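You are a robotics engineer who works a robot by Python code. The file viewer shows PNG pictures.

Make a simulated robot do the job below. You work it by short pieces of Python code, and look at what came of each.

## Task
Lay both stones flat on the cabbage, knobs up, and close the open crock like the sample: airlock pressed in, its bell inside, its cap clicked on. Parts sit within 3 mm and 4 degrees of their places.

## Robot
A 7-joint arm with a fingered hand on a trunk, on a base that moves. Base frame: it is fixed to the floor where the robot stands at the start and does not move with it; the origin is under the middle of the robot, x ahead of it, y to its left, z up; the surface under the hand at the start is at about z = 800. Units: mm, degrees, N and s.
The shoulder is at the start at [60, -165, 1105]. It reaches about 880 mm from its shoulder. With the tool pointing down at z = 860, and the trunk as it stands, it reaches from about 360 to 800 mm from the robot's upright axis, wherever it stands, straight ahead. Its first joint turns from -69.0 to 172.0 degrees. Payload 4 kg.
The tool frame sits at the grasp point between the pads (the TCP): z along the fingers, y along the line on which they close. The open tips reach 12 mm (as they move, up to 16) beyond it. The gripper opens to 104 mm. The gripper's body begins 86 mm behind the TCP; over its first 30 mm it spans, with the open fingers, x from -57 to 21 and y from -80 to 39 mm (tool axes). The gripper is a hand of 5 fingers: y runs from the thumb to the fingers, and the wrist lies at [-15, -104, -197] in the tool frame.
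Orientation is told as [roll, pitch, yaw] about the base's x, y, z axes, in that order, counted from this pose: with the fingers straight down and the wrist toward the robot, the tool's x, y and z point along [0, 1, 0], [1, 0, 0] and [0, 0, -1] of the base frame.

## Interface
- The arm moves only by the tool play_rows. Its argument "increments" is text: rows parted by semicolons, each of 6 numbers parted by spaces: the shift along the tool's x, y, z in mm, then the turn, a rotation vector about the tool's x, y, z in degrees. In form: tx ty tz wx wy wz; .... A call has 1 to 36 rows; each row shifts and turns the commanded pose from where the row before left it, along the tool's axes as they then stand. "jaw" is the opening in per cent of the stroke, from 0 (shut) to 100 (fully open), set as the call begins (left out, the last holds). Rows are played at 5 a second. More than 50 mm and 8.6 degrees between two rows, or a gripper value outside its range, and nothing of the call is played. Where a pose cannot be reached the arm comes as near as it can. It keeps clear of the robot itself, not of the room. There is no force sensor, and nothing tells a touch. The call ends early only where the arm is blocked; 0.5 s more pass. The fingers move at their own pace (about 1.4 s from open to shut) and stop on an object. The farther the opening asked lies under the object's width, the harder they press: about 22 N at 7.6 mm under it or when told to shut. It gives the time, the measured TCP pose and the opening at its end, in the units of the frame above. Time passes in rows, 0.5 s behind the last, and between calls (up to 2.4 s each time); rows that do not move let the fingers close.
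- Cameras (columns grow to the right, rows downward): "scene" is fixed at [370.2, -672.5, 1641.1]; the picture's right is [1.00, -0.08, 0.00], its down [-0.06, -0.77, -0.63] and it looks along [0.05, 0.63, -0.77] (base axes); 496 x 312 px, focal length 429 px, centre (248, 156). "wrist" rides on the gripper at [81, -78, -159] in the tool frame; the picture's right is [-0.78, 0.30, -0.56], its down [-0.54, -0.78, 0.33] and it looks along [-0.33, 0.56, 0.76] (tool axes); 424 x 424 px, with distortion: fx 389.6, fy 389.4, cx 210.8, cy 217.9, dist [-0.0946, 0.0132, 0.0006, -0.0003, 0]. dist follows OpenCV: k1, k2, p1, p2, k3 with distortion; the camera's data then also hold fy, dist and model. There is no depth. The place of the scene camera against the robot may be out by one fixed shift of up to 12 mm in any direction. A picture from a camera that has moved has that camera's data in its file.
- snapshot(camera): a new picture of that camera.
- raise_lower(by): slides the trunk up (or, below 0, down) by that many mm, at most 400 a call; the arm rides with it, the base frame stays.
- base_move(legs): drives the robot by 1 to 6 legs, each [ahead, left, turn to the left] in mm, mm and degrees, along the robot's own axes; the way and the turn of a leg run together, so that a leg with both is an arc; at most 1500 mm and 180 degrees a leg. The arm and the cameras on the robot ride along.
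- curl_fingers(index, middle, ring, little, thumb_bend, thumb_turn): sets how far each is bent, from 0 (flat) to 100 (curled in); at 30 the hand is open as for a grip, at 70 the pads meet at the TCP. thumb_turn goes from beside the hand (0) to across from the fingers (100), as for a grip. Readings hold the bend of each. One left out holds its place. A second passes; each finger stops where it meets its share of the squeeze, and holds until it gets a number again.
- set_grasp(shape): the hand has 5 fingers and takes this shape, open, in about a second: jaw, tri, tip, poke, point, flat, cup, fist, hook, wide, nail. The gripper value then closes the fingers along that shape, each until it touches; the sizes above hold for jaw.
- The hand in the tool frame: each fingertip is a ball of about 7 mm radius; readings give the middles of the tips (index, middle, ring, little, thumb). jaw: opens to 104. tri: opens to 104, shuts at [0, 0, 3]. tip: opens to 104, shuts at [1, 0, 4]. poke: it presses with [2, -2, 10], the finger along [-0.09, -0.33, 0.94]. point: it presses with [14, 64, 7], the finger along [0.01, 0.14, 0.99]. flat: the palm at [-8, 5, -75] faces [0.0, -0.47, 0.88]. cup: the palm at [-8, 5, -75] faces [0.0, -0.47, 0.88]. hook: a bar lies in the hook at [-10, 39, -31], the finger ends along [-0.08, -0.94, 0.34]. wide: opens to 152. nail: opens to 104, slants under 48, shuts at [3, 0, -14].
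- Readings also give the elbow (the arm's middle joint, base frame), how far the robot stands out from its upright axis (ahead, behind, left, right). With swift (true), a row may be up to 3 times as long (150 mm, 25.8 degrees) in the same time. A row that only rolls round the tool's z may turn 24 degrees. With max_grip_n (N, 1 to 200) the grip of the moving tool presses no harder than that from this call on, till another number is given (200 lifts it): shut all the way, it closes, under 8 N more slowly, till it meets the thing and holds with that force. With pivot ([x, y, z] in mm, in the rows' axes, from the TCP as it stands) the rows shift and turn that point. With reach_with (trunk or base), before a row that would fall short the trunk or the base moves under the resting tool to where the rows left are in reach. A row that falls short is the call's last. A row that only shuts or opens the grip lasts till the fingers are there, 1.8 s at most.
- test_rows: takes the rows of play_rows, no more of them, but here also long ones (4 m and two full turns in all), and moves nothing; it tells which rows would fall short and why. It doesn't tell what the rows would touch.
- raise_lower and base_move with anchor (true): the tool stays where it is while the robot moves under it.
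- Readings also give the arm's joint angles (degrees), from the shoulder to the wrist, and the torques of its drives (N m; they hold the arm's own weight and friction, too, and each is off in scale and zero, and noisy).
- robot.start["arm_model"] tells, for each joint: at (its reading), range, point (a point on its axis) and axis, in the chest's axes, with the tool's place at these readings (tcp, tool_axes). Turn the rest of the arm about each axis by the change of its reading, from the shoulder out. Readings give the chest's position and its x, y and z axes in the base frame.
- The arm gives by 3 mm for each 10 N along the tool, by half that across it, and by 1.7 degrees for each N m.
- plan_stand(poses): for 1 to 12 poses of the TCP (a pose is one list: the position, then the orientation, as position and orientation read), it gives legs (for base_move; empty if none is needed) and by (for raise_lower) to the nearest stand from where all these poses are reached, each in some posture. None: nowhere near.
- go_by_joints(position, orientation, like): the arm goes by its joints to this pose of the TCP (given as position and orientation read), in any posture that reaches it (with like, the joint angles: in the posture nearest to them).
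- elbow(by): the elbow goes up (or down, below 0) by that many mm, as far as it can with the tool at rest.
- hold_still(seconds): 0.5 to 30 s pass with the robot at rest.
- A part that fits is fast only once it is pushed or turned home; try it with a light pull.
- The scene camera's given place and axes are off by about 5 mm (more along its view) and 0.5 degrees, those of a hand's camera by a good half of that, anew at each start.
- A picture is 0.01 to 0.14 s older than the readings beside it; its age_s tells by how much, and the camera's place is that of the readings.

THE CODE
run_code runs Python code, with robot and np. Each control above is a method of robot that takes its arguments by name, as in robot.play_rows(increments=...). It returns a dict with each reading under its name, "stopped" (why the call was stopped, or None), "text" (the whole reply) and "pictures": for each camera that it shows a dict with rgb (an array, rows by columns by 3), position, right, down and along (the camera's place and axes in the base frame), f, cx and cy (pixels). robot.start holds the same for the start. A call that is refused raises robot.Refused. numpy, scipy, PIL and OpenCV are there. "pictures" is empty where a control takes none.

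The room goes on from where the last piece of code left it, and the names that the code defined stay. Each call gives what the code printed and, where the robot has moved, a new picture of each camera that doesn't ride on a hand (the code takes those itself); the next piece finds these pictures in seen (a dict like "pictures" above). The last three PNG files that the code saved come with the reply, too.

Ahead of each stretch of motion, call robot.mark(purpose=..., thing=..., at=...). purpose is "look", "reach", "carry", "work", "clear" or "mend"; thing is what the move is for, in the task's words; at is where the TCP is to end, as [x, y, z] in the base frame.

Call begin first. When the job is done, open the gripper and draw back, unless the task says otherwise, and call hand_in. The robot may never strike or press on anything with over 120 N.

Request:
begin()

```text
The code runs in /workdir/runs/start0.
t: 0.0
position: [303.5, -424.9, 1121.2]
orientation: [0.0, -0.1, 0.0]
gripper_width: 103.7
shape: jaw
bend: [30.0, 30.0, 30.0, 30.0, 30.0, 97.0]
fingertips: [[5.7, 57.7, 2.7], [-10.8, 59.3, 4.0], [-27.9, 58.6, -0.2], [-42.9, 57.2, -19.8], [0.5, -59.6, 1.6]]
joint angles: [-10.3, 76.1, 71.7, 118.5, 92.7, -115.1, 16.7]
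joint torques: [3.39, 12.32, 3.69, -1.95, -0.15, 0.63, 0.05]
elbow: [54.0, -499.2, 1043.2]
trunk travel left (down, up): [-600.0, 310.0]
robot x, y, heading: [1.1, 0.7, 0.1]
stands out: [380.0, 240.0, 240.0, 566.0]
chest position: [0.9, -4.6, 1105.2]
chest axes: [[1.0, 0.0, -0.0007], [0.0, 1.0, 0.004], [0.0007, -0.004, 1.0]]
at 0 s; pictures: scene
```

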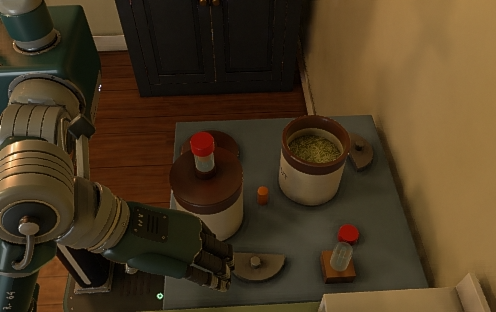

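```python
import numpy as np, cv2, json
from PIL import Image
print({k:v for k,v in robot.start.items() if k not in('pictures',)})
s=robot.snapshot(camera='scene'); w=robot.snapshot(camera='wrist')
print(s.keys()); 
for r in (s,w):
  for k,p in r['pictures'].items():
    print(k,{a:b for a,b in p.items() if a!='rgb'})
S0=s['pictures']['scene']; W0=w['pictures']['wrist']
def save(img,name,sc=3,crop=None):
    a=img['rgb'] if isinstance(img,dict) else img
    if crop: a=a[crop[1]:crop[3],crop[0]:crop[2]]
    a=cv2.resize(np.asarray(a,dtype=np.uint8),None,fx=sc,fy=sc,interpolation=cv2.INTER_CUBIC)
    Image.fromarray(a).save(name)
save(S0,'s0.png',5,(150,100,440,312)); save(W0,'w0.png',2)
```

```text
{'stopped': None, 'text': 't: 0.0\nposition: [303.5, -424.9, 1121.2]\norientation: [0.0, -0.1, 0.0]\ngripper_width: 103.7\nshape: jaw\nbend: [30.0, 30.0, 30.0, 30.0, 30.0, 97.0]\nfingertips: [[5.7, 57.7, 2.7], [-10.8, 59.3, 4.0], [-27.9, 58.6, -0.2], [-42.9, 57.2, -19.8], [0.5, -59.6, 1.6]]\njoint angles: [-10.3, 76.1, 71.7, 118.5, 92.7, -115.1, 16.7]\njoint torques: [3.39, 12.32, 3.69, -1.95, -0.15, 0.63, 0.05]\nelbow: [54.0, -499.2, 1043.2]\ntrunk travel left (down, up): [-600.0, 310.0]\nrobot x, y, heading: [1.1, 0.7, 0.1]\nstands out: [380.0, 240.0, 240.0, 566.0]\nchest position: [0.9, -4.6, 1105.2]\nchest axes: [[1.0, 0.0, -0.0007], [0.0, 1.0, 0.004], [0.0007, -0.004, 1.0]]', 't': 0.0, 'position': [303.5, -424.9, 1121.2], 'orientation': [0.0, -0.1, 0.0], 'gripper_width': 103.7, 'shape': 'jaw', 'bend': [30.0, 30.0, 30.0, 30.0, 30.0, 97.0], 'fingertips': [[5.7, 57.7, 2.7], [-10.8, 59.3, 4.0], [-27.9, 58.6, -0.2], [-42.9, 57.2, -19.8], [0.5, -59.6, 1.6]], 'joint angles': [-10.3, 76.1, 71.7, 118.5, 92.7, -115.1, 16.7], 'joint torques': [3.39, 12.32, 3.69, -1.95, -0.15, 0.63,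 0.05], 'elbow': [54.0, -499.2, 1043.2], 'trunk travel left (down, up)': [-600.0, 310.0], 'robot x, y, heading': [1.1, 0.7, 0.1], 'stands out': [380.0, 240.0, 240.0, 566.0], 'chest position': [0.9, -4.6, 1105.2], 'chest axes': [[1.0, 0.0, -0.0007], [0.0, 1.0, 0.004], [0.0007, -0.004, 1.0]], 'arm_model': {'at': [-10.3, 76.07, 71.67, 118.52, 92.69, -115.12, 16.71], 'range': [[-66.0, 170.0], [-23.0, 147.0], [-147.0, 147.0], [2.0, 144.0], [-164.0, 164.0], [-115.0, 115.0], [-172.0, 172.0]], 'point': [[59.3, -90.5, 0.3], [59.3, -160.5, 0.6], [54.9, -259.6, -23.2], [54.2, -495.4, -61.6], [102.6, -487.3, 30.5], [197.6, -429.4, 217.5], [230.8, -429.7, 173.6]], 'axis': [[0.0, -1.0, 0.004], [-0.984, 0.0007, 0.1781], [-0.0429, -0.9715, -0.2329], [-0.8797, -0.0738, 0.4698], [0.4366, 0.2662, 0.8594], [0.2296, -0.9566, 0.1797], [0.6023, -0.0054, -0.7983]], 'slides': [False, False, False, False, False, False, False], 'tcp': [302.2, -415.7, 20.2], 'tool_axes': [[-0.0001, 1.0, -0.0068], [1.0, 0.0001, 0.0006], [0.0006, -0.0068, -1.0]]}}
dict_keys(['stopped', 'text', 'taken', 'pictures'])
scene {'position': array([ 370.2, -672.5, 1641.1]), 'right': array([ 0.9968, -0.0798,  0.    ]), 'down': array([-0.0617, -0.7712, -0.6336]), 'along': array([ 0.0505,  0.6315, -0.7737]), 'f': 428.6, 'cx': 248.0, 'cy': 156.0, 'age_s': 0.048}
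wrist {'position': array([ 227.3, -343.6, 1282.6]), 'right': array([ 0.2964, -0.7767,  0.5558]), 'down': array([-0.7767, -0.5346, -0.3329]), 'along': array([ 0.5558, -0.3331, -0.7618]), 'f': 389.6, 'cx': 210.8, 'cy': 217.9, 'fy': 389.4, 'dist': array([-0.0946,  0.0132,  0.0006, -0.0003,  0.    ]), 'model': 'radial', 'age_s': 0.037}
at 0 s; pictures: s0.png, w0.png
```

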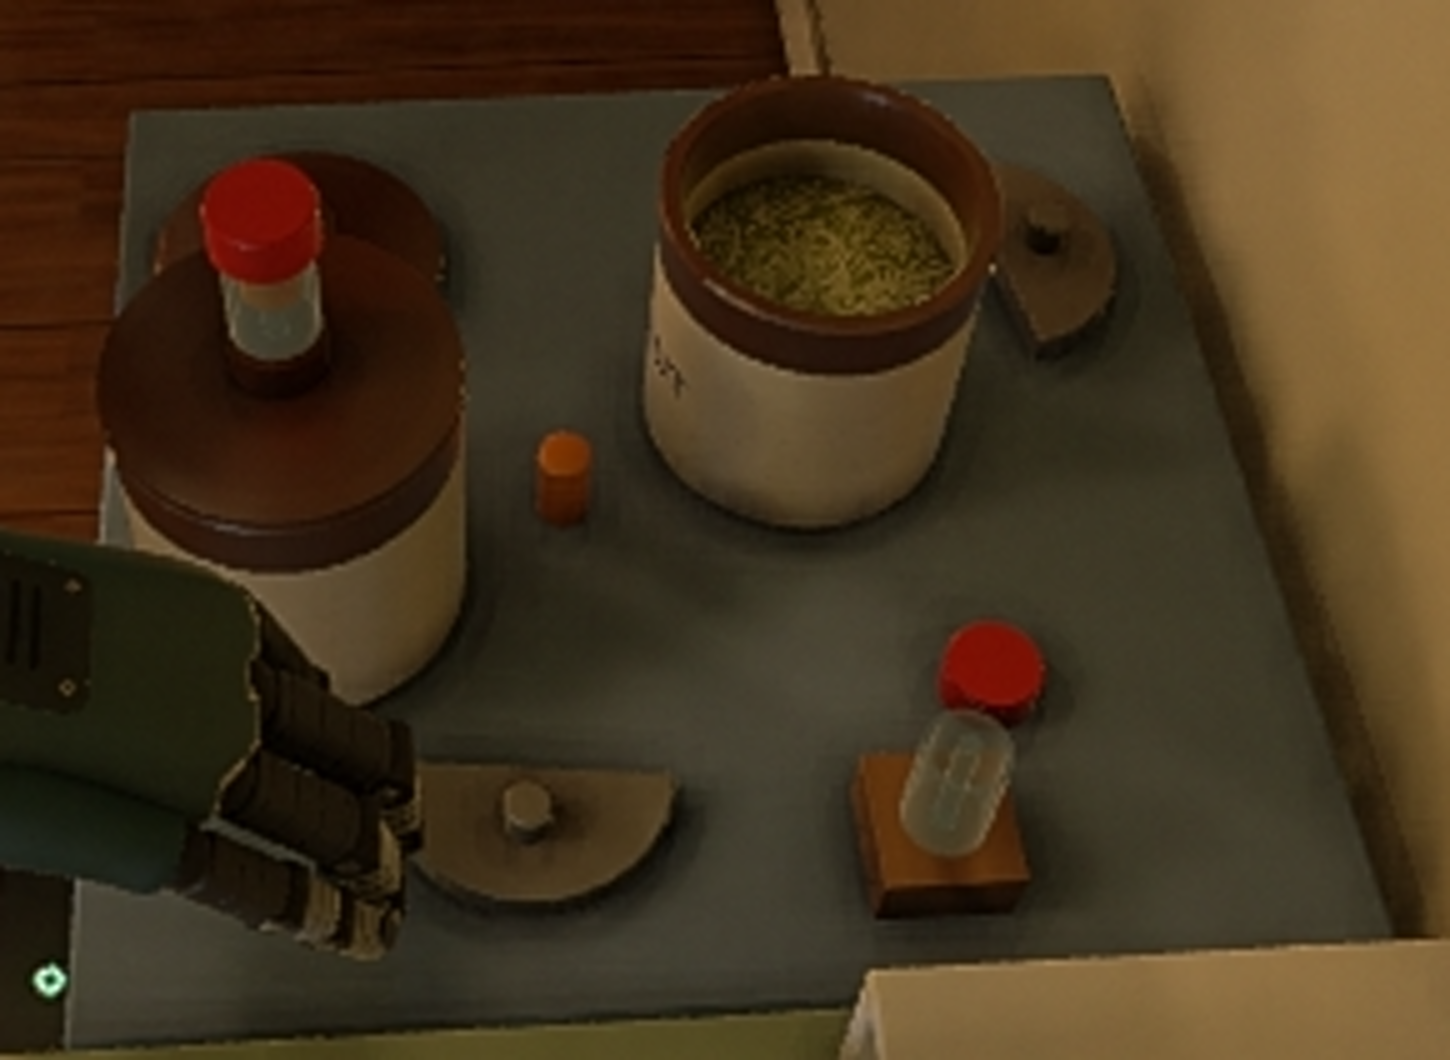

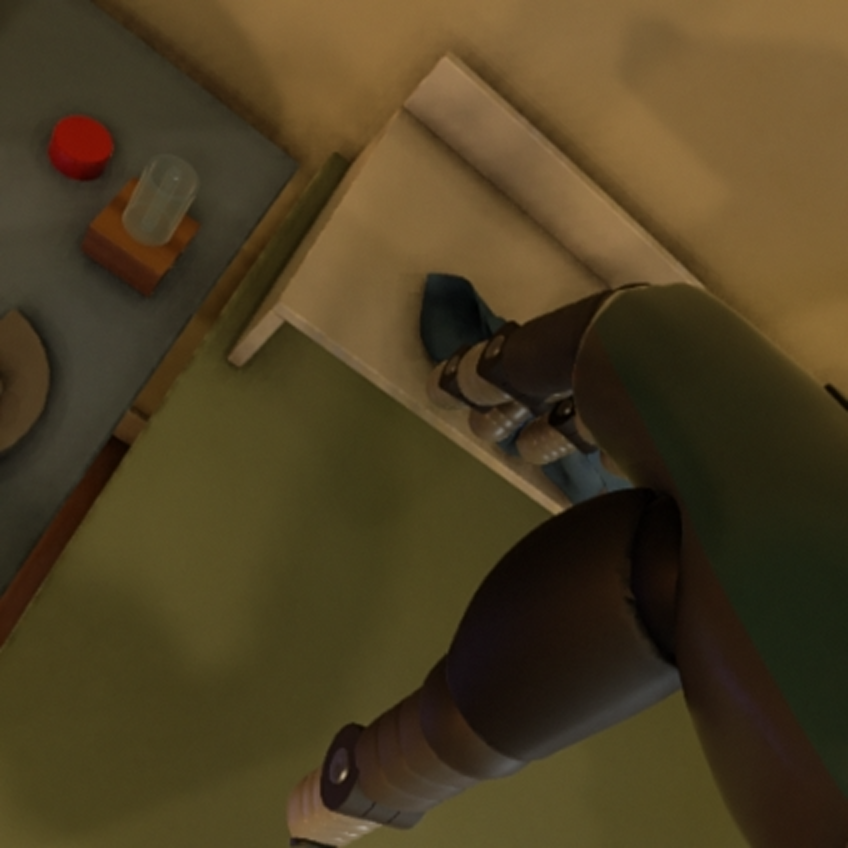

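```python
from scipy.spatial.transform import Rotation as Rot
from scipy.optimize import least_squares
np.set_printoptions(precision=2,suppress=True,linewidth=150)
def Kd(c):
    K=np.array([[c['f'],0,c['cx']],[0,c.get('fy',c['f']),c['cy']],[0,0,1.]])
    return K,np.array(c.get('dist',np.zeros(5)),float)
def camR(c):
    R=np.array([c['right'],c['down'],c['along']],float)
    u,_,vt=np.linalg.svd(R); return u@vt
def ray(c,uv):
    K,d=Kd(c)
    n=cv2.undistortPointsIter(np.array(uv,float).reshape(-1,1,2),K,d,None,None,(3,50,1e-9)).reshape(-1,2)
    v=np.c_[n,np.ones(len(n))]@camR(c)
    v/=np.linalg.norm(v,axis=1)[:,None]
    return v if np.ndim(uv)>1 else v[0]
def onz(c,uv,z):
    v=ray(c,uv); p=np.array(c['position'])
    return p+v*((z-p[2])/v[...,2])[...,None]
def proj(c,P):
    K,d=Kd(c); P=np.array(P,float); X=(P.reshape(-1,3)-c['position'])@camR(c).T
    x=X[:,0]/X[:,2]; y=X[:,1]/X[:,2]; r2=x*x+y*y
    f=1+d[0]*r2+d[1]*r2*r2
    u=x*f+2*d[2]*x*y+d[3]*(r2+2*x*x); v=y*f+d[2]*(r2+2*y*y)+2*d[3]*x*y
    o=np.c_[K[0,0]*u+K[0,2],K[1,1]*v+K[1,2]]
    return o if P.ndim>1 else o[0]
def tri(obs):
    A=np.zeros((3,3));b=np.zeros(3)
    for c,uv in obs:
        v=ray(c,uv);M=np.eye(3)-np.outer(v,v);A+=M;b+=M@c['position']
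    X=np.linalg.solve(A,b)
    return X,[proj(c,X)-uv for c,uv in obs]
def sp(x,y): return np.array([150+(x+.5)/5-.5,100+(y+.5)/5-.5])
def wp(x,y): return np.array([(x+.5)/2-.5,(y+.5)/2-.5])
print('cap top',tri([(S0,sp(992,664)),(W0,wp(80,141))]))
print('airlock top',tri([(S0,sp(968,748)),(W0,wp(172,177))]))
print('block corner',tri([(S0,sp(876,886)),(W0,wp(156,270))]))
print('stone corner',tri([(S0,sp(676,772)),(W0,wp(17,310))]))
for n,uv in dict(tl=(133,113),tr=(1106,75),bl=(68,1045),r=(1390,935),crockfront=(805,528),samplefront=(330,710),bell=(563,515),stone1=(527,825),stone2=(1045,240),lidback=(300,152),lidl=(155,255),lidr=(447,255)).items():
    print(n,onz(S0,sp(*uv),800))
def enh(img,g=0.6):
    a=img['rgb'] if isinstance(img,dict) else img
    return (255*(np.asarray(a)/255.)**g).clip(0,255).astype(np.uint8)
save(enh(S0),'a.png',9,(160,115,280,255)); save(enh(S0),'b.png',9,(270,105,385,215)); save(enh(W0),'c.png',7,(0,40,130,170))
```

```text
cap top (array([ 631.28, -216.29,  790.76]), [array([ 0.03, -0.09]), array([0.04, 0.14])])
airlock top (array([ 590.73, -291.96,  864.5 ]), [array([ 0.08, -0.2 ]), array([0.08, 0.33])])
block corner (array([ 558.26, -318.63,  807.64]), [array([ 0.95, -1.9 ]), array([0.73, 3.04])])
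stone corner (array([ 482.32, -260.48,  797.  ]), [array([ 0., -0.]), array([0., 0.])])
tl [240.51 147.69 800.  ]
tr [774.04 134.   800.  ]
bl [ 228.23 -358.76  800.  ]
r [ 761.22 -356.58  800.  ]
crockfront [ 558.05 -144.47  800.  ]
samplefront [ 335.49 -220.71  800.  ]
bell [ 446.91 -128.4   800.  ]
stone1 [ 416.27 -281.02  800.  ]
stone2 [711.57  19.23 800.  ]
lidback [330.12 111.66 800.  ]
lidl [254.37  45.68 800.  ]
lidr [403.57  33.74 800.  ]
at 0 s; pictures: a.png, b.png, c.png
```

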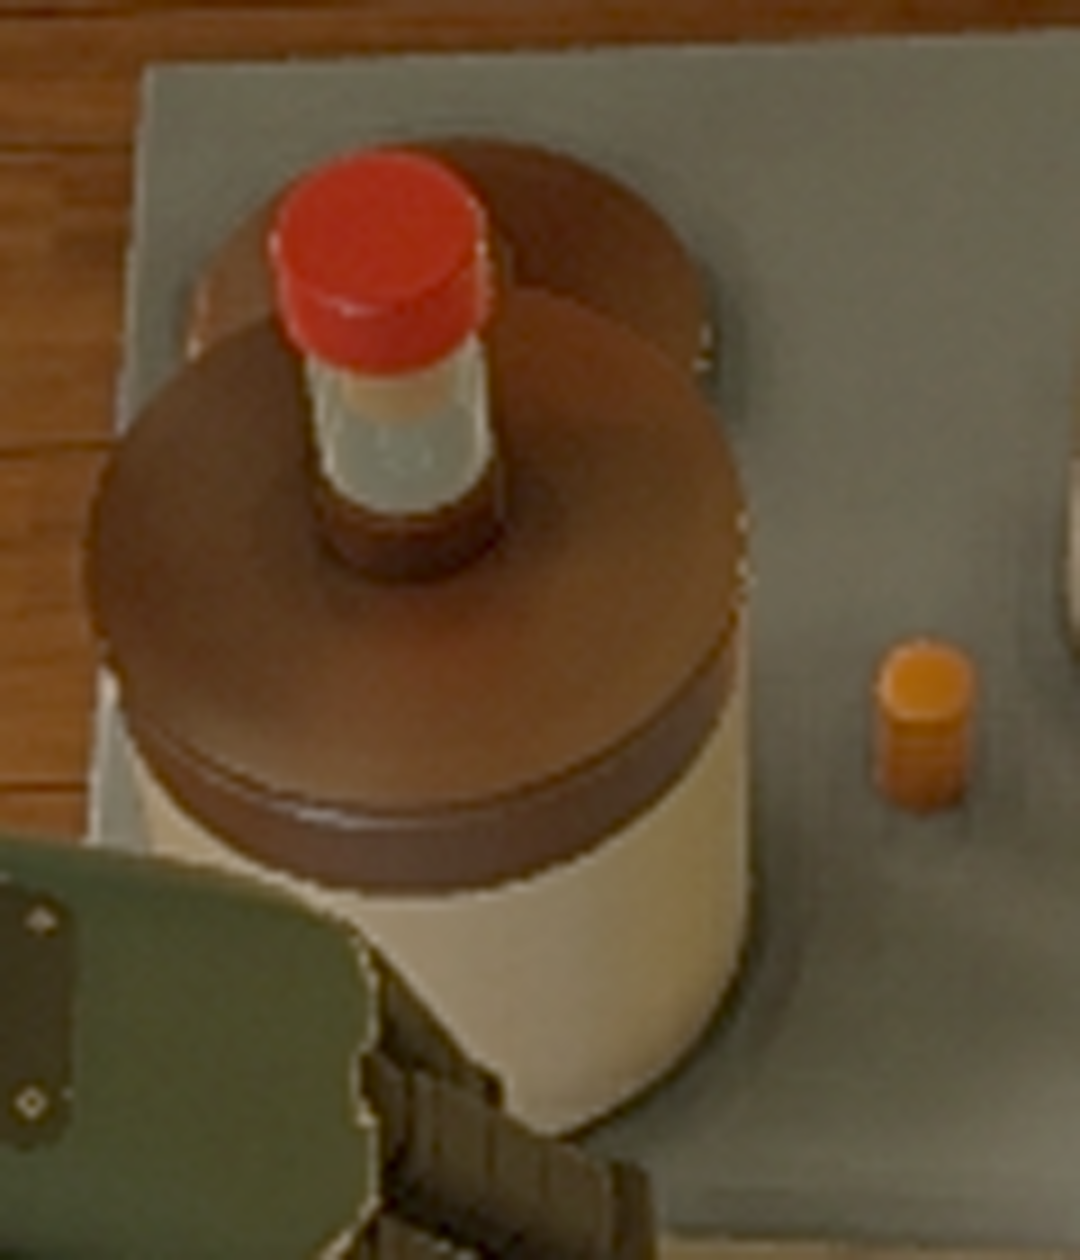

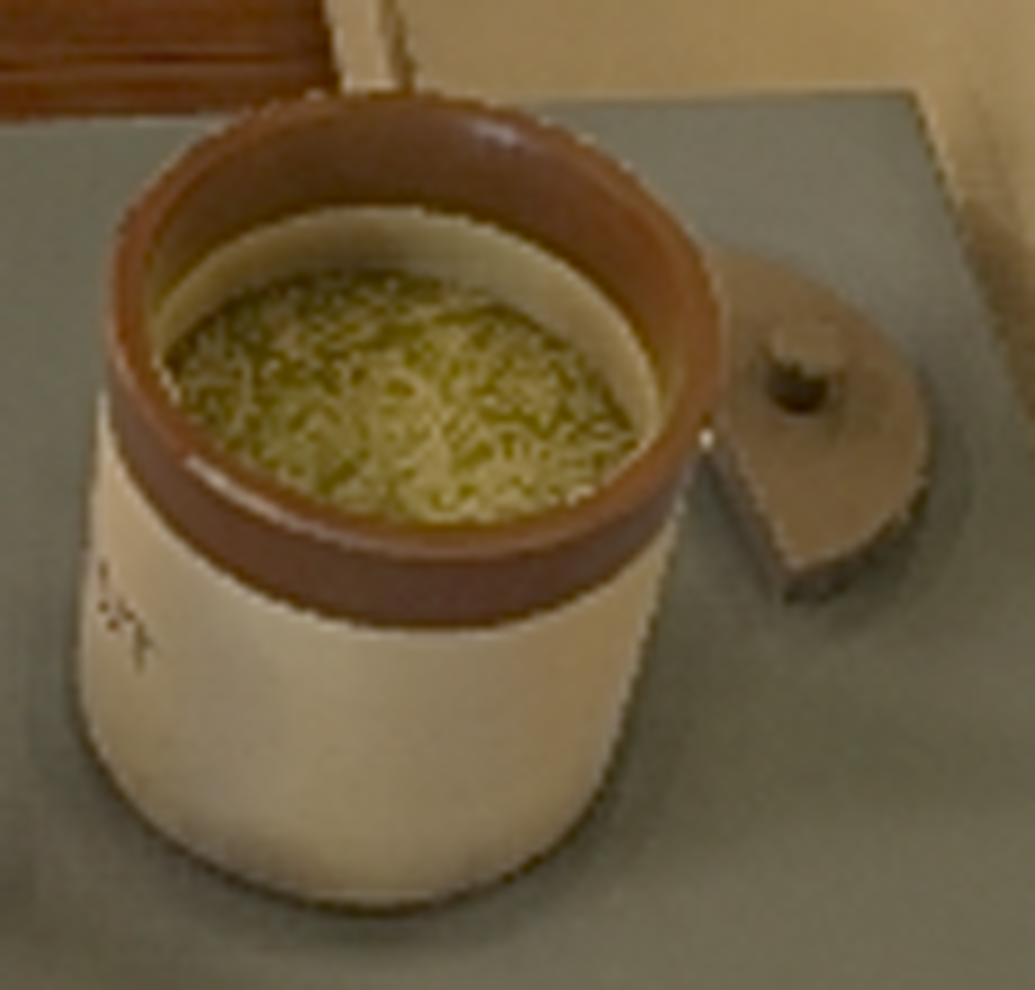

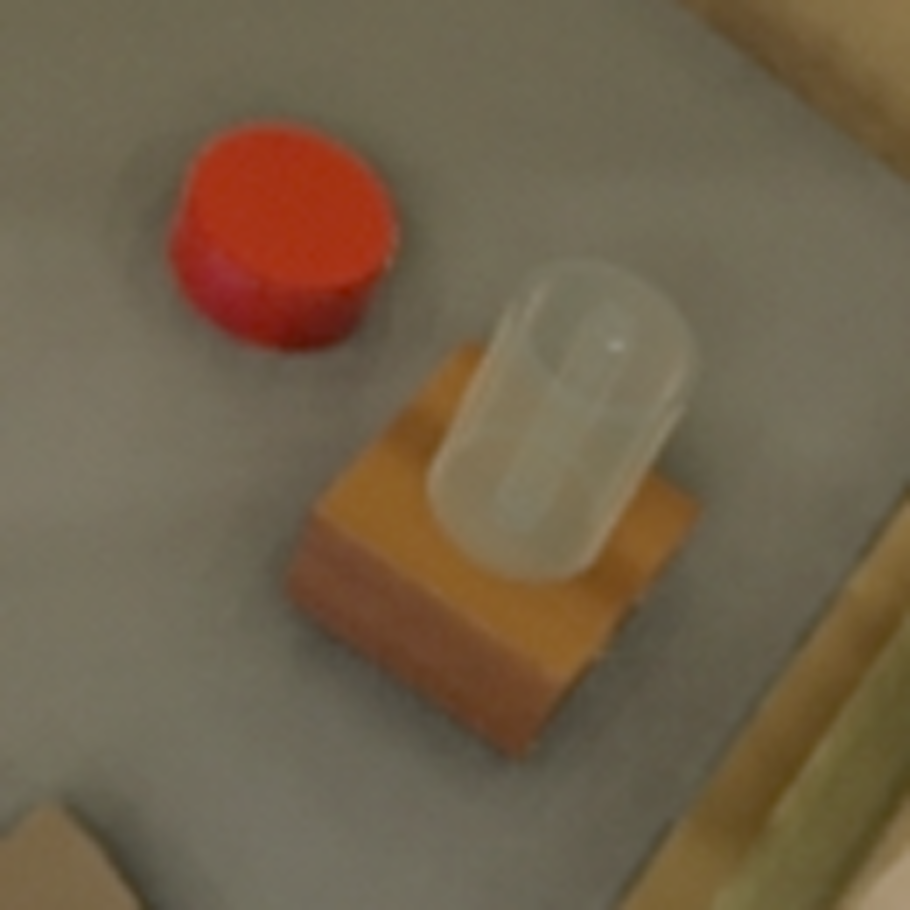

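```python
from scipy.ndimage import map_coordinates, gaussian_filter
def circ(cx,cy,z,r,a0=0,a1=360,n=90):
    a=np.radians(np.linspace(a0,a1,n)); return np.c_[cx+r*np.cos(a),cy+r*np.sin(a),np.full(n,float(z))]
def overlay(c,curves,name,sc=4,crop=None,g=0.6,pts=None):
    a=enh(c,g); x0,y0=0,0
    if crop: x0,y0=crop[:2]; a=a[crop[1]:crop[3],crop[0]:crop[2]]
    a=np.ascontiguousarray(cv2.resize(a,None,fx=sc,fy=sc,interpolation=cv2.INTER_CUBIC))
    cols=[(0,255,0),(0,255,255),(255,0,255),(255,255,0),(80,120,255),(255,255,255)]
    for i,P in enumerate(curves):
        uv=(proj(c,np.atleast_2d(P))-[x0,y0]+.5)*sc-.5
        for p in uv:
            if np.all(np.abs(p)<1e4): cv2.circle(a,(int(p[0]*16),int(p[1]*16)),20,cols[i%6],-1,cv2.LINE_AA,4)
    if pts is not None:
        for p in (np.array(pts)-[x0,y0]+.5)*sc-.5: cv2.circle(a,(int(p[0]*16),int(p[1]*16)),24,(255,0,0),-1,cv2.LINE_AA,4)
    Image.fromarray(a).save(name)
def unz(crop,sc,P): return (np.array(P,float)+.5)/sc-.5+np.array(crop[:2])
def cdist(c,uv,cx,cy,z,r):
    P=onz(c,uv,z); return np.hypot(P[:,0]-cx,P[:,1]-cy)-r
cb=(270,105)
rim_far=unz(cb,9,[(110,300),(150,200),(230,130),(330,95),(430,95),(530,118),(620,170),(690,245),(722,320)])
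foot=unz(cb,9,[(90,730),(150,815),(250,878),(380,905),(480,885),(560,830),(600,780)])
band=unz(cb,9,[(130,490),(200,565),(300,612),(420,630),(530,615),(620,570)])
inner=unz(cb,9,[(165,385),(230,455),(330,505),(440,525),(550,510),(620,470)])
bandin=unz(cb,9,[(170,300),(250,230),(360,205),(470,222),(570,275),(640,355)])
cab=unz(cb,9,[(175,360),(250,295),(360,268),(470,285),(560,340),(630,430)])
def f(p):
    cx,cy,R,zt,zb,Ri,zc=p
    return np.r_[cdist(S0,rim_far,cx,cy,zt-2,R),cdist(S0,foot,cx,cy,801,R),cdist(S0,band,cx,cy,zb,R),cdist(S0,inner,cx,cy,zt,Ri),cdist(S0,bandin,cx,cy,zb,Ri),cdist(S0,cab,cx,cy,zc,Ri)]
o=least_squares(f,[575,-68,78,940,910,66,880]); print(o.x,np.abs(o.fun).max())
cx,cy,R,zt,zb,Ri,zc=o.x
overlay(S0,[circ(cx,cy,zt,R),circ(cx,cy,800,R),circ(cx,cy,zb,R),circ(cx,cy,zt,Ri),circ(cx,cy,zc,Ri)],'a.png',9,(270,105,385,215))
AM=robot.start['arm_model']
def FK(q,chest=np.array([0.9,-4.6,1105.2]),CA=np.array(robot.start['chest axes']).T,full=False):
    R=np.eye(3);t=np.zeros(3);pts=[]
    for i in range(7):
        ax=np.array(AM['axis'][i]);ax=ax/np.linalg.norm(ax);p=np.array(AM['point'][i])
        pts.append(chest+CA@(R@p+t))
        Ri=Rot.from_rotvec(ax*np.radians(q[i]-AM['at'][i])).as_matrix()
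        t=R@(p-Ri@p)+t;R=R@Ri
    P=chest+CA@(R@np.array(AM['tcp'])+t);Rt=CA@R@np.array(AM['tool_axes']).T
    return (P,Rt,np.array(pts)) if full else (P,Rt)
print(FK(AM['at'],full=True))
R0=np.array([[0,1,0],[1,0,0],[0,0,-1.]]).T
def ori(rpy): return Rot.from_euler('xyz',rpy,degrees=True).as_matrix()@R0
def rpy(R): return Rot.from_matrix(R@R0.T).as_euler('xyz',degrees=True)
```

```text
[564.63 -71.46  72.79 949.42 915.41  64.91 890.22] 3.3700732276742187
(array([ 303.11, -420.38, 1123.53]), array([[-0.,  1., -0.],
       [ 1.,  0., -0.],
       [-0., -0., -1.]]), array([[  60.2 ,  -95.1 , 1105.1 ],
       [  60.2 , -165.1 , 1105.12],
       [  55.78, -264.11, 1080.92],
       [  55.06, -499.75, 1041.58],
       [ 103.52, -492.02, 1133.68],
       [ 198.65, -434.87, 1320.84],
       [ 231.82, -434.99, 1276.92]]))
at 0 s; pictures: a.png
```

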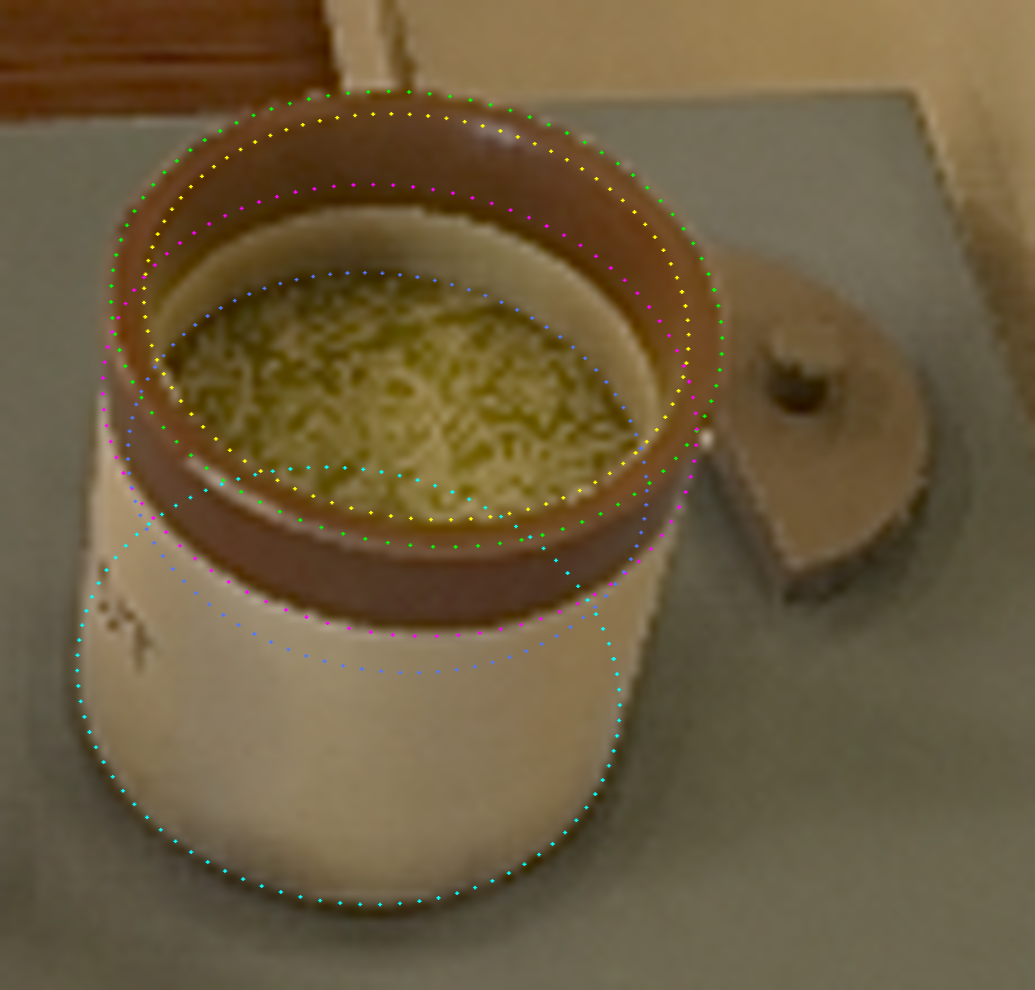

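```python
QR=np.array(AM['range'])
AX=[np.array(a)/np.linalg.norm(a) for a in AM['axis']]; PT=np.array(AM['point'])
CA0=np.array(robot.start['chest axes']).T
def rodr(a,t):
    K=np.array([[0,-a[2],a[1]],[a[2],0,-a[0]],[-a[1],a[0],0]]);return np.eye(3)+np.sin(t)*K+(1-np.cos(t))*K@K
def FKJ(q,chest):
    R=np.eye(3);t=np.zeros(3);pts=[];axs=[]
    for i in range(7):
        pts.append(chest+CA0@(R@PT[i]+t));axs.append(CA0@R@AX[i])
        Ri=rodr(AX[i],np.radians(q[i]-AM['at'][i]));t=R@(PT[i]-Ri@PT[i])+t;R=R@Ri
    P=chest+CA0@(R@np.array(AM['tcp'])+t);Rt=CA0@R@np.array(AM['tool_axes']).T
    pts=np.array(pts);axs=np.array(axs)
    J=np.r_[np.cross(axs,P-pts).T,axs.T*200]
    return P,Rt,pts,J
def IK(P,R,chest,q0,it=60):
    q=np.array(q0,float)
    for k in range(it):
        p,Rt,pts,J=FKJ(q,chest)
        e=np.r_[P-p,Rot.from_matrix(R@Rt.T).as_rotvec()*200]
        if np.linalg.norm(e)<0.3: return q,pts
        dq=np.degrees(J.T@np.linalg.solve(J@J.T+100*np.eye(6),e))
        q=np.clip(q+dq*min(1,25/np.abs(dq).max()),QR[:,0],QR[:,1])
    return None,None
def segd(p,a,b):
    t=np.clip((p-a)@(b-a)/((b-a)@(b-a)),0,1);return np.linalg.norm(p-a-t*(b-a))
rng=np.random.default_rng(0)
def survey(P,R,chest,n=10):
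    out=[]
    for k in range(n):
        q0=np.array([rng.uniform(0,90),rng.uniform(10,90),rng.uniform(-40,70),70,rng.uniform(30,130),-60,rng.uniform(-60,60)])
        q,pts=IK(np.array(P,float),R,chest,q0)
        if q is not None:
            m=np.minimum(q-QR[:,0],QR[:,1]-q).min()
            out.append((m,q,pts[3],segd(np.array([325,-140,1050.]),pts[3],pts[5])))
    out.sort(key=lambda x:-x[0]);return out
for h in (100,200):
  ch=np.array([0.9,-4.6,1105.2+h])
  for n,P,yaws in [('st1',(416,-281,825),(45,90,135,180)),('crock',(565,-71,915),(-45,0,45,90,135)),('st2',(711,19,825),(-45,-20,0,45,90)),('lid',(330,40,830),(0,45,90)),('top',(565,-71,1060),(0,45,90))]:
    for y in yaws:
        o=survey(P,ori([0,0,y]),ch,6)
        print(h,n,y,'none' if not o else (round(o[0][0]),o[0][1].round(),o[0][2].round(),round(o[0][3])))
```

```text
100 st1 45 (31, array([ -7.,  34.,  15., 113.,  62., -83., -41.]), array([  47., -359.,  926.]), 228)
100 st1 90 (37, array([ 14.,  61., -22.,  97.,  98., -78., -78.]), array([ 120., -459., 1043.]), 264)
100 st1 135 (8, array([  32.,   52.,  -35.,   86.,   92., -107., -112.]), array([ 190., -426., 1029.]), 243)
100 st1 180 (0, array([  50.,   51.,  -62.,   87.,   87., -115., -145.]), array([ 241., -417., 1065.]), 204)
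100 crock -45 (7, array([  29.,  -11.,  -17.,   99.,  -36., -108.,   47.]), array([237., -94., 923.]), 96)
100 crock 0 (26, array([ 46.,  32., -50., 108.,  27., -89.,  51.]), array([ 282., -330., 1006.]), 79)
100 crock 45 (43, array([ 49.,  39., -50., 101.,  60., -68.,   1.]), array([ 275., -369., 1036.]), 136)
100 crock 90 (33, array([ 56.,  33., -49.,  81.,  88., -82., -55.]), array([ 310., -337., 1049.]), 163)
100 crock 135 (8, array([  65.,   20.,  -53.,   58.,   92., -107.,  -99.]), array([ 359., -266., 1076.]), 132)
100 st2 -45 (15, array([ 66.,  -8., -68.,  33.,  19., -80.,  89.]), array([ 368., -101., 1074.]), 63)
100 st2 -20 (27, array([ 65.,   4., -74.,  51.,  27., -70.,  73.]), array([ 370., -171., 1064.]), 56)
100 st2 0 (29, array([ 55.,   6., -54.,  57.,  20., -64.,  43.]), array([ 346., -182., 1020.]), 55)
100 st2 45 (33, array([ 62.,  10., -62.,  46.,  67., -51., -20.]), array([ 363., -209., 1056.]), 79)
100 st2 90 none
100 lid 0 (13, array([ -1.,   9., -52., 131., -24., -99.,  44.]), array([  66., -202.,  867.]), 186)
100 lid 45 (11, array([-15.,  -9., -22., 133.,   3., -89., -29.]), array([ -11., -102.,  878.]), 114)
100 lid 90 (21, array([ 17.,  26., -42., 123.,  54., -83., -32.]), array([ 163., -302.,  911.]), 56)
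100 top 0 (15, array([  69.,   34.,  -54.,  110.,   46., -100.,   57.]), array([ 335., -343., 1113.]), 168)
100 top 45 (30, array([ 63.,  37., -43., 102.,  69., -85.,   6.]), array([ 317., -358., 1092.]), 186)
100 top 90 (22, array([ 70.,  33., -47.,  83.,  95., -93., -45.]), array([ 341., -336., 1116.]), 199)
200 st1 45 (44, array([ -1.,  64., -28., 100.,  79., -36., -36.]), array([  74., -466., 1146.]), 229)
200 st1 90 (50, array([ 21.,  60., -43.,  85., 102., -65., -90.]), array([ 139., -452., 1139.]), 263)
200 st1 135 (13, array([  27.,   43.,  -34.,   73.,   81., -102., -123.]), array([ 189., -391., 1085.]), 228)
200 st1 180 (6, array([  40.,   43.,  -58.,   75.,   74., -109., -154.]), array([ 235., -384., 1111.]), 191)
200 crock -45 (14, array([  26.,    2.,  -30.,   92.,  -22., -101.,   67.]), array([ 223., -167., 1006.]), 32)
200 crock 0 (38, array([ 36.,  30., -52., 101.,  18., -77.,  52.]), array([ 248., -323., 1069.]), 78)
200 crock 45 (51, array([ 43.,  38., -56.,  93.,  56., -55.,  -2.]), array([ 258., -364., 1111.]), 141)
200 crock 90 (48, array([ 55.,  33., -63.,  73.,  94., -67., -64.]), array([ 305., -338., 1142.]), 179)
200 crock 135 (13, array([  57.,   15.,  -50.,   47.,   82., -102., -110.]), array([ 347., -238., 1136.]), 132)
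200 st2 -45 none
200 st2 -20 (14, array([ 52.,  -9., -45.,  29.,  -3., -55.,  63.]), array([ 333.,  -99., 1113.]), 75)
200 st2 0 (25, array([ 59.,   2., -78.,  38.,  32., -44.,  53.]), array([ 354., -160., 1133.]), 88)
200 st2 45 (14, array([ 57.,  -5., -26.,  16.,  48., -43., -48.]), array([ 354., -125., 1138.]), 94)
200 st2 90 none
200 lid 0 (26, array([ -4.,  15., -54., 118., -25., -82.,  55.]), array([  50., -238.,  972.]), 178)
200 lid 45 (24, array([ -0.,  25., -47., 120.,  11., -63.,   9.]), array([  71., -296.,  991.]), 108)
200 lid 90 (34, array([  5.,  20., -37., 110.,  47., -76., -49.]), array([ 103., -270.,  984.]), 54)
200 top 0 (25, array([ 58.,  36., -59., 110.,  37., -90.,  58.]), array([ 308., -352., 1164.]), 188)
200 top 45 (28, array([ 42.,  28., -29., 103.,  53., -87.,  -5.]), array([ 279., -314., 1090.]), 157)
200 top 90 (24, array([ 55.,  29., -39.,  83.,  84., -91., -51.]), array([ 317., -320., 1144.]), 196)
at 0 s; pictures: none, as the robot has not moved
```

```python
st=robot.start
def pose(r): return np.array(r['position'],float),ori(r['orientation'])
P,R=pose(st)
tips=np.array(st['fingertips'])@R.T+P
def T(pts,P=P,R=R): return np.atleast_2d(pts)@R.T+P
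grid=[[-43,y,z] for y in range(-100,101,20) for z in range(-120,1,20)]
overlay(S0,[tips,T(grid),T([[-15,-104,-197]])],'a.png',7,(70,180,250,312),g=0.45)
overlay(W0,[tips],'b.png',2.5,g=0.45)
save(enh(S0,0.5),'c.png',3)
```

```text
at 0 s; pictures: a.png, b.png, c.png
```

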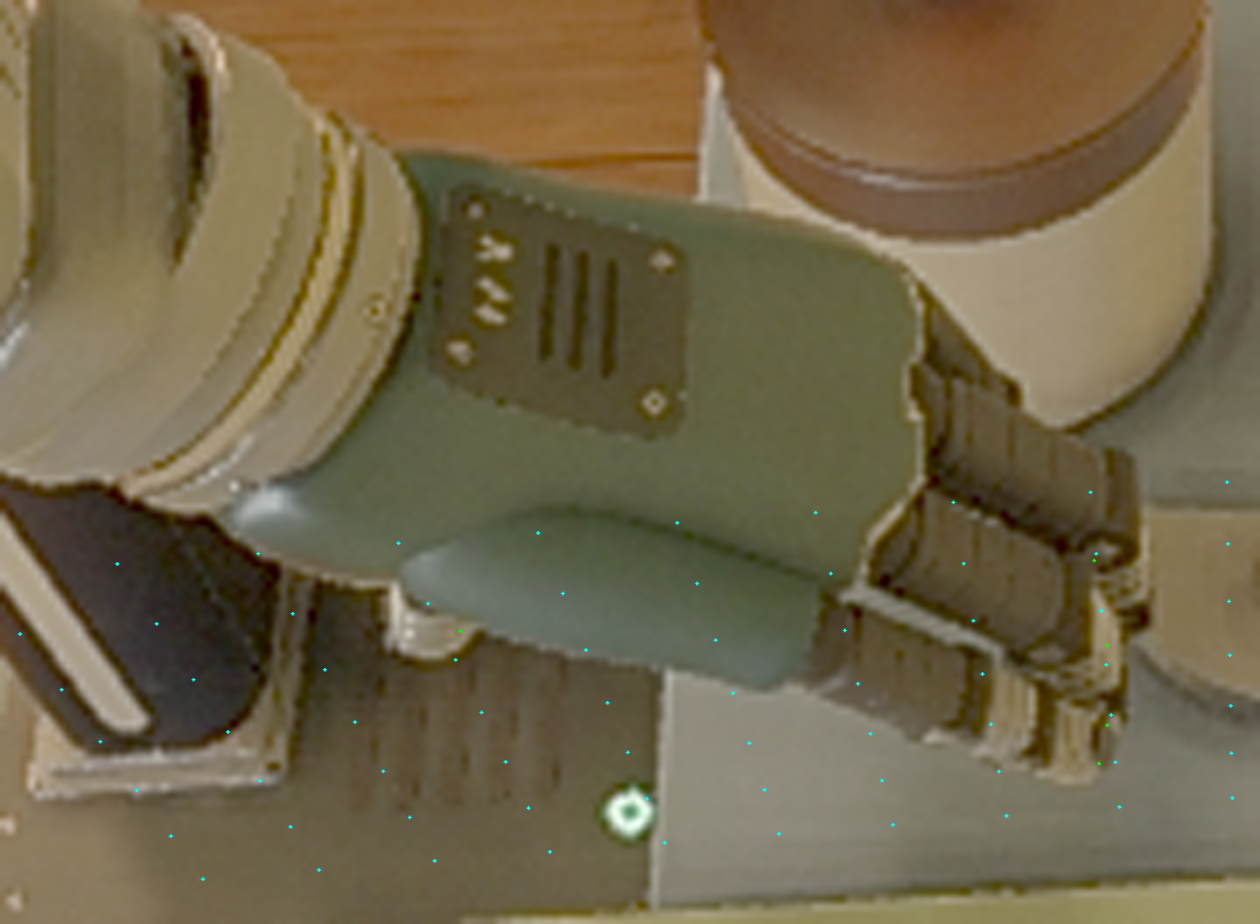

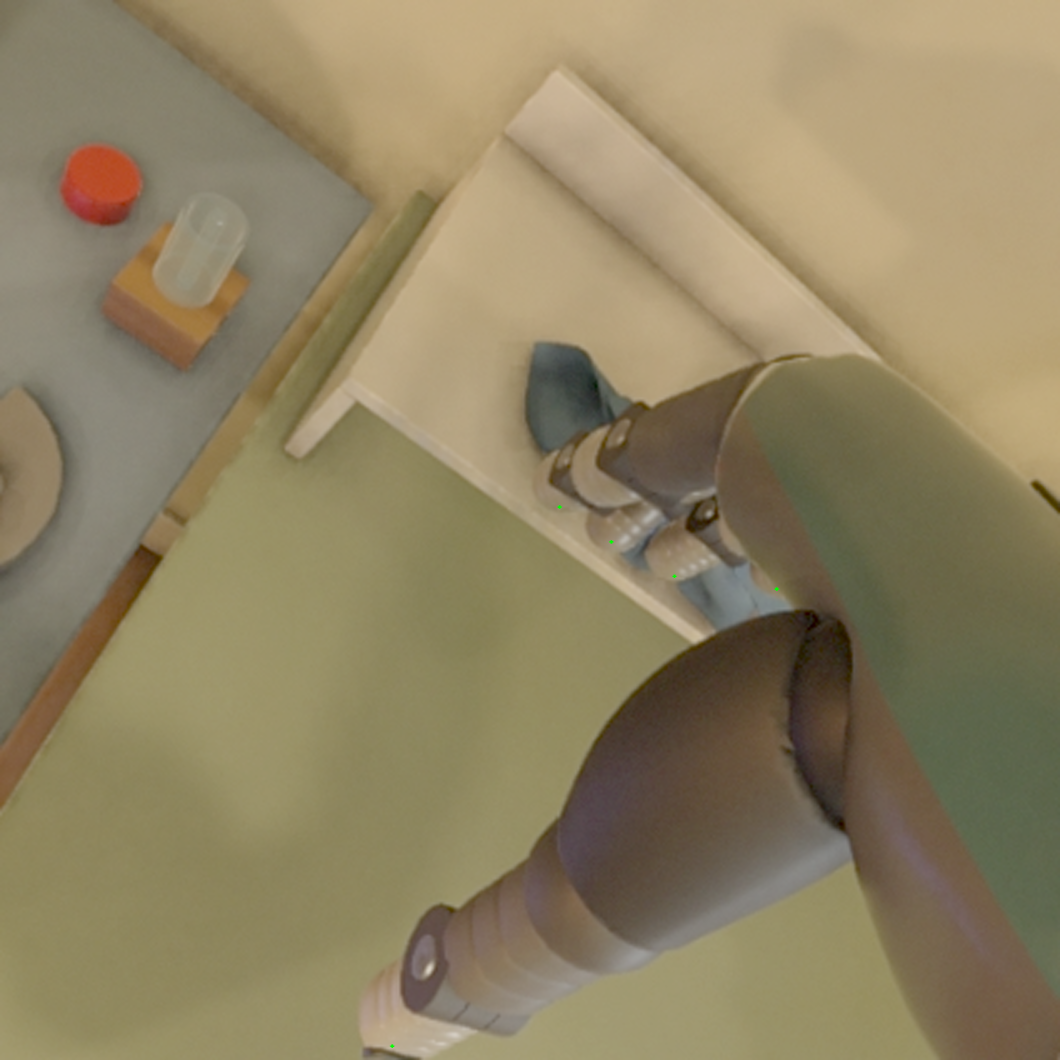

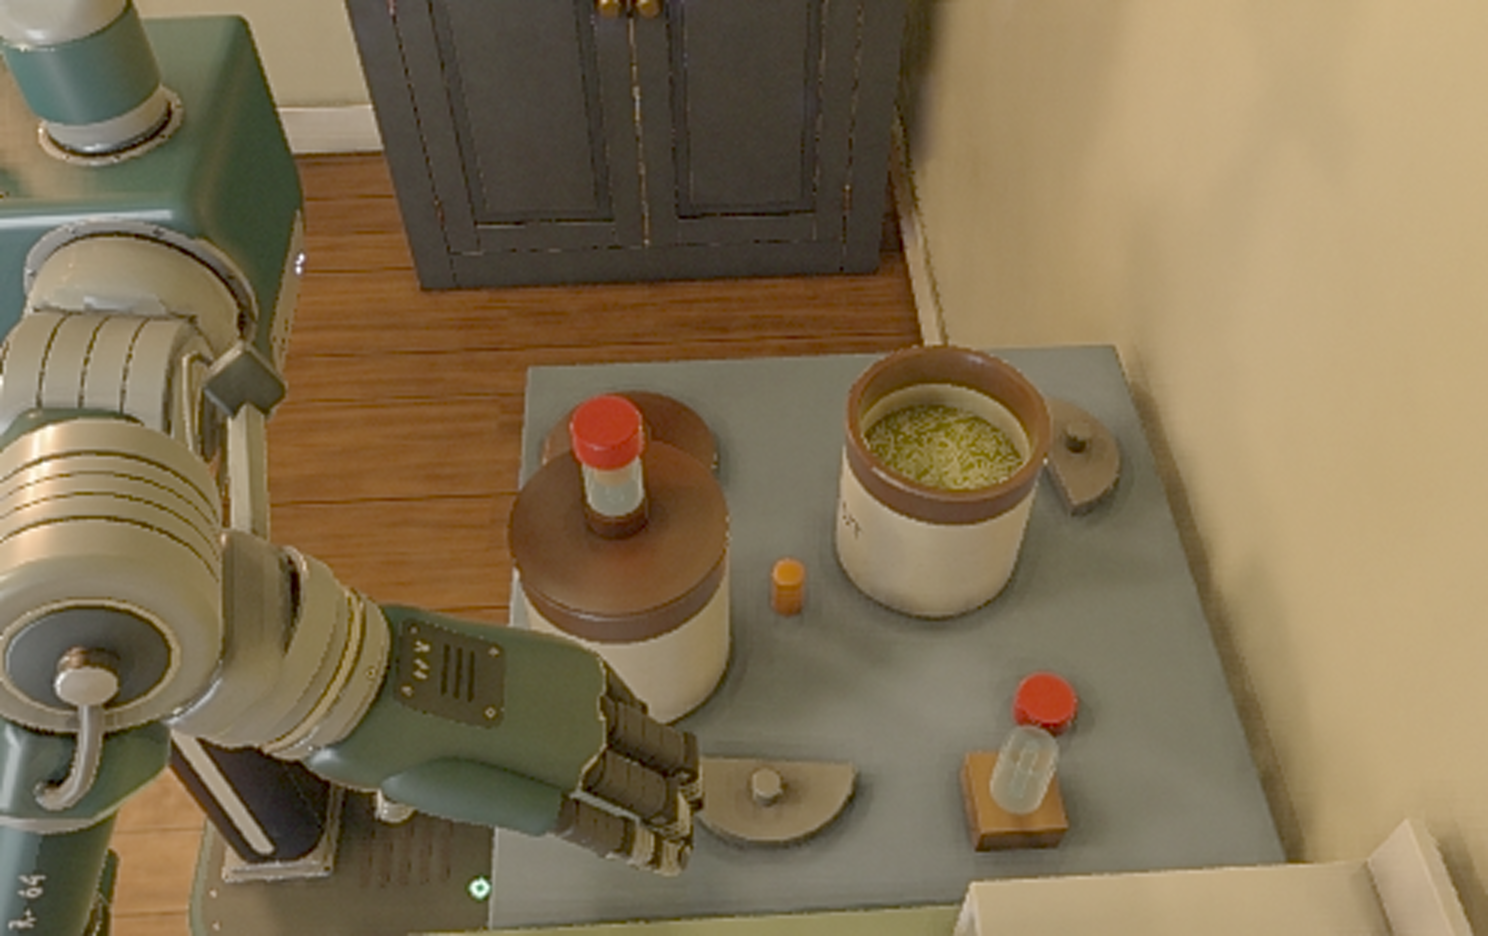

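```python
from scipy.interpolate import PchipInterpolator, CubicSpline
from scipy.spatial.transform import RotationSpline, Slerp
LAST=dict(robot.start); CMD=list(pose(robot.start)); PICS={}
def upd(r,show=True):
    global LAST
    LAST=r
    if show:
        print('stopped',r['stopped'],'| pos',r['position'],'ori',r['orientation'],'w',r['gripper_width'],'| q',r['joint angles'],'elbow',r['elbow'],'chest',r['chest position'])
        print('   tips',r['fingertips'],'bend',r['bend'],'tq',r['joint torques'])
    return r
def path(wps,v=40,w=7.0,start=None,nmin=2,ease=True):
    P0,R0_=start or CMD
    Ps=np.array([P0]+[np.array(p,float) for p,_ in wps]);Rs=[R0_]+[r for _,r in wps]
    d=[max(np.linalg.norm(Ps[i+1]-Ps[i])/v,np.degrees(Rot.from_matrix(Rs[i].T@Rs[i+1]).magnitude())/w,1e-3) for i in range(len(wps))]
    s=np.r_[0,np.cumsum(d)]
    fp=PchipInterpolator(s,Ps) if len(wps)>1 else (lambda x:Ps[0]+np.outer(x/s[-1],Ps[1]-Ps[0]))
    fr=Slerp(s,Rot.from_matrix(Rs))
    n=max(nmin,int(np.ceil(s[-1]))+(2 if ease else 0))
    while True:
        wt=np.ones(n)
        if ease and n>=5: wt[0]=wt[-1]=0.35;wt[1]=wt[-2]=0.75
        u=np.clip(np.r_[0,np.cumsum(wt)]/wt.sum()*s[-1],0,s[-1])
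        pp=fp(u);rr=fr(u).as_matrix()
        rows=[np.r_[rr[i].T@(pp[i+1]-pp[i]),np.degrees(Rot.from_matrix(rr[i].T@rr[i+1]).as_rotvec())] for i in range(n)]
        rows=np.array(rows)
        if np.linalg.norm(rows[:,:3],axis=1).max()<49 and np.linalg.norm(rows[:,3:],axis=1).max()<8.4: break
        n+=1
    return rows,pp,rr
def txt(rows): return '; '.join(' '.join('%.3f'%x for x in r) for r in rows)
def go(wps,v=40,w=7.0,jaw=None,pre=0,post=0,nmin=2,ease=True,show=True,**kw):
    global CMD
    rows,pp,rr=path(wps,v,w,nmin=nmin,ease=ease)
    rows=np.r_[np.zeros((pre,6)),rows,np.zeros((post,6))]
    if jaw is not None: kw['jaw']=jaw
    r=robot.play_rows(increments=txt(rows),**kw)
    CMD=[pp[-1],rr[-1]]
    upd(r,show)
    p,R=pose(r)
    if show: print('   err',p-CMD[0],np.degrees(Rot.from_matrix(R@CMD[1].T).as_rotvec()))
    if r['stopped']: print(r['text'])
    return r
def test(wps,v=40,w=7.0):
    rows,pp,rr=path(wps,v,w); print(len(rows),robot.test_rows(increments=txt(rows))['text'])
def snap(name):
    w=robot.snapshot(camera='wrist')['pictures']['wrist']; s=robot.snapshot(camera='scene')['pictures']['scene']
    w['P'],w['R']=pose(LAST); w['tips']=np.array(LAST['fingertips']); s['P'],s['R'],s['tips']=w['P'],w['R'],w['tips']
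    PICS[name]=(w,s); return w,s
W0['P'],W0['R']=pose(robot.start);W0['tips']=np.array(robot.start['fingertips']);PICS['0']=(W0,S0)
robot.mark(purpose='reach',thing='near stone',at=[416,-281,825])
upd(robot.raise_lower(by=190,anchor=True))
CMD=list(pose(LAST))
upd(robot.set_grasp(shape='tri'))
test([((350,-365,1070),ori([0,0,70]))])
```

```text
stopped None | pos [303.2, -425.1, 1120.8] ori [0.0, 0.0, 0.0] w 103.5 | q [-20.5, 45.0, 63.4, 132.1, 71.5, -103.2, 0.2] elbow [-11.1, -417.5, 1078.4] chest [1.1, -4.8, 1295.7]
   tips [[5.7, 57.7, 2.7], [-10.8, 59.3, 4.0], [-27.9, 58.6, -0.2], [-42.9, 57.2, -19.8], [0.5, -59.6, 1.6]] bend [30.0, 30.0, 30.0, 30.0, 30.0, 97.0] tq [1.08, 8.98, 4.03, 1.38, 0.16, 0.55, 0.07]
stopped None | pos [303.5, -424.4, 1121.8] ori [0.0, 0.0, 0.0] w 102.2 | q [-20.5, 45.0, 63.5, 132.1, 71.6, -103.2, 0.2] elbow [-8.6, -420.1, 1079.5] chest [1.0, -4.8, 1295.7]
   tips [[10.0, 57.8, 2.8], [-9.0, 58.7, 3.9], [-24.5, -7.3, -52.8], [-35.9, -9.8, -57.1], [0.5, -59.6, 1.6]] bend [31.0, 30.0, 94.0, 93.0, 30.0, 97.0] tq [2.04, 10.33, 3.9, 0.89, 0.01, 0.59, 0.07]
13 every row is in reach
fingertips at the last pose, as now bent (base frame): [[361.0, -306.0, 1069.0], [378.0, -311.0, 1068.0], [371.0, -379.0, 1125.0], [381.0, -384.0, 1129.0], [330.0, -419.0, 1070.0]]
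at 4 s; pictures: scene
```

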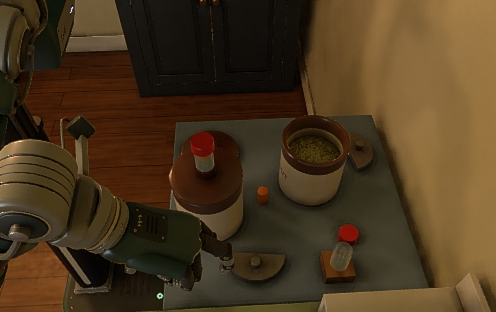

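```python
W0b,S0b=snap('0b')
go([((355,-360,1060),ori([0,0,70]))],jaw=42)
WA,SA=snap('A')
save(enh(WA),'a.png',2.5); save(enh(SA),'b.png',3)
```

```text
stopped None | pos [354.9, -357.7, 1061.3] ori [0.2, 0.2, 70.1] w 44.5 | q [-13.2, 59.4, 32.3, 112.4, 99.6, -96.6, -55.8] elbow [38.2, -464.2, 1131.8] chest [0.7, -3.8, 1295.3]
   tips [[9.0, 29.3, 4.5], [-8.6, 28.8, 4.0], [-25.5, -7.1, -56.3], [-36.9, -10.0, -62.2], [-0.8, -30.1, 2.9]] bend [53.0, 53.0, 95.0, 96.0, 52.0, 100.0] tq [4.78, 10.21, 5.62, 1.3, 0.59, 0.26, 0.11]
   err [-0.1  2.3  1.3] [-0.12  0.26  0.1 ]
at 8 s; pictures: scene, a.png, b.png
```

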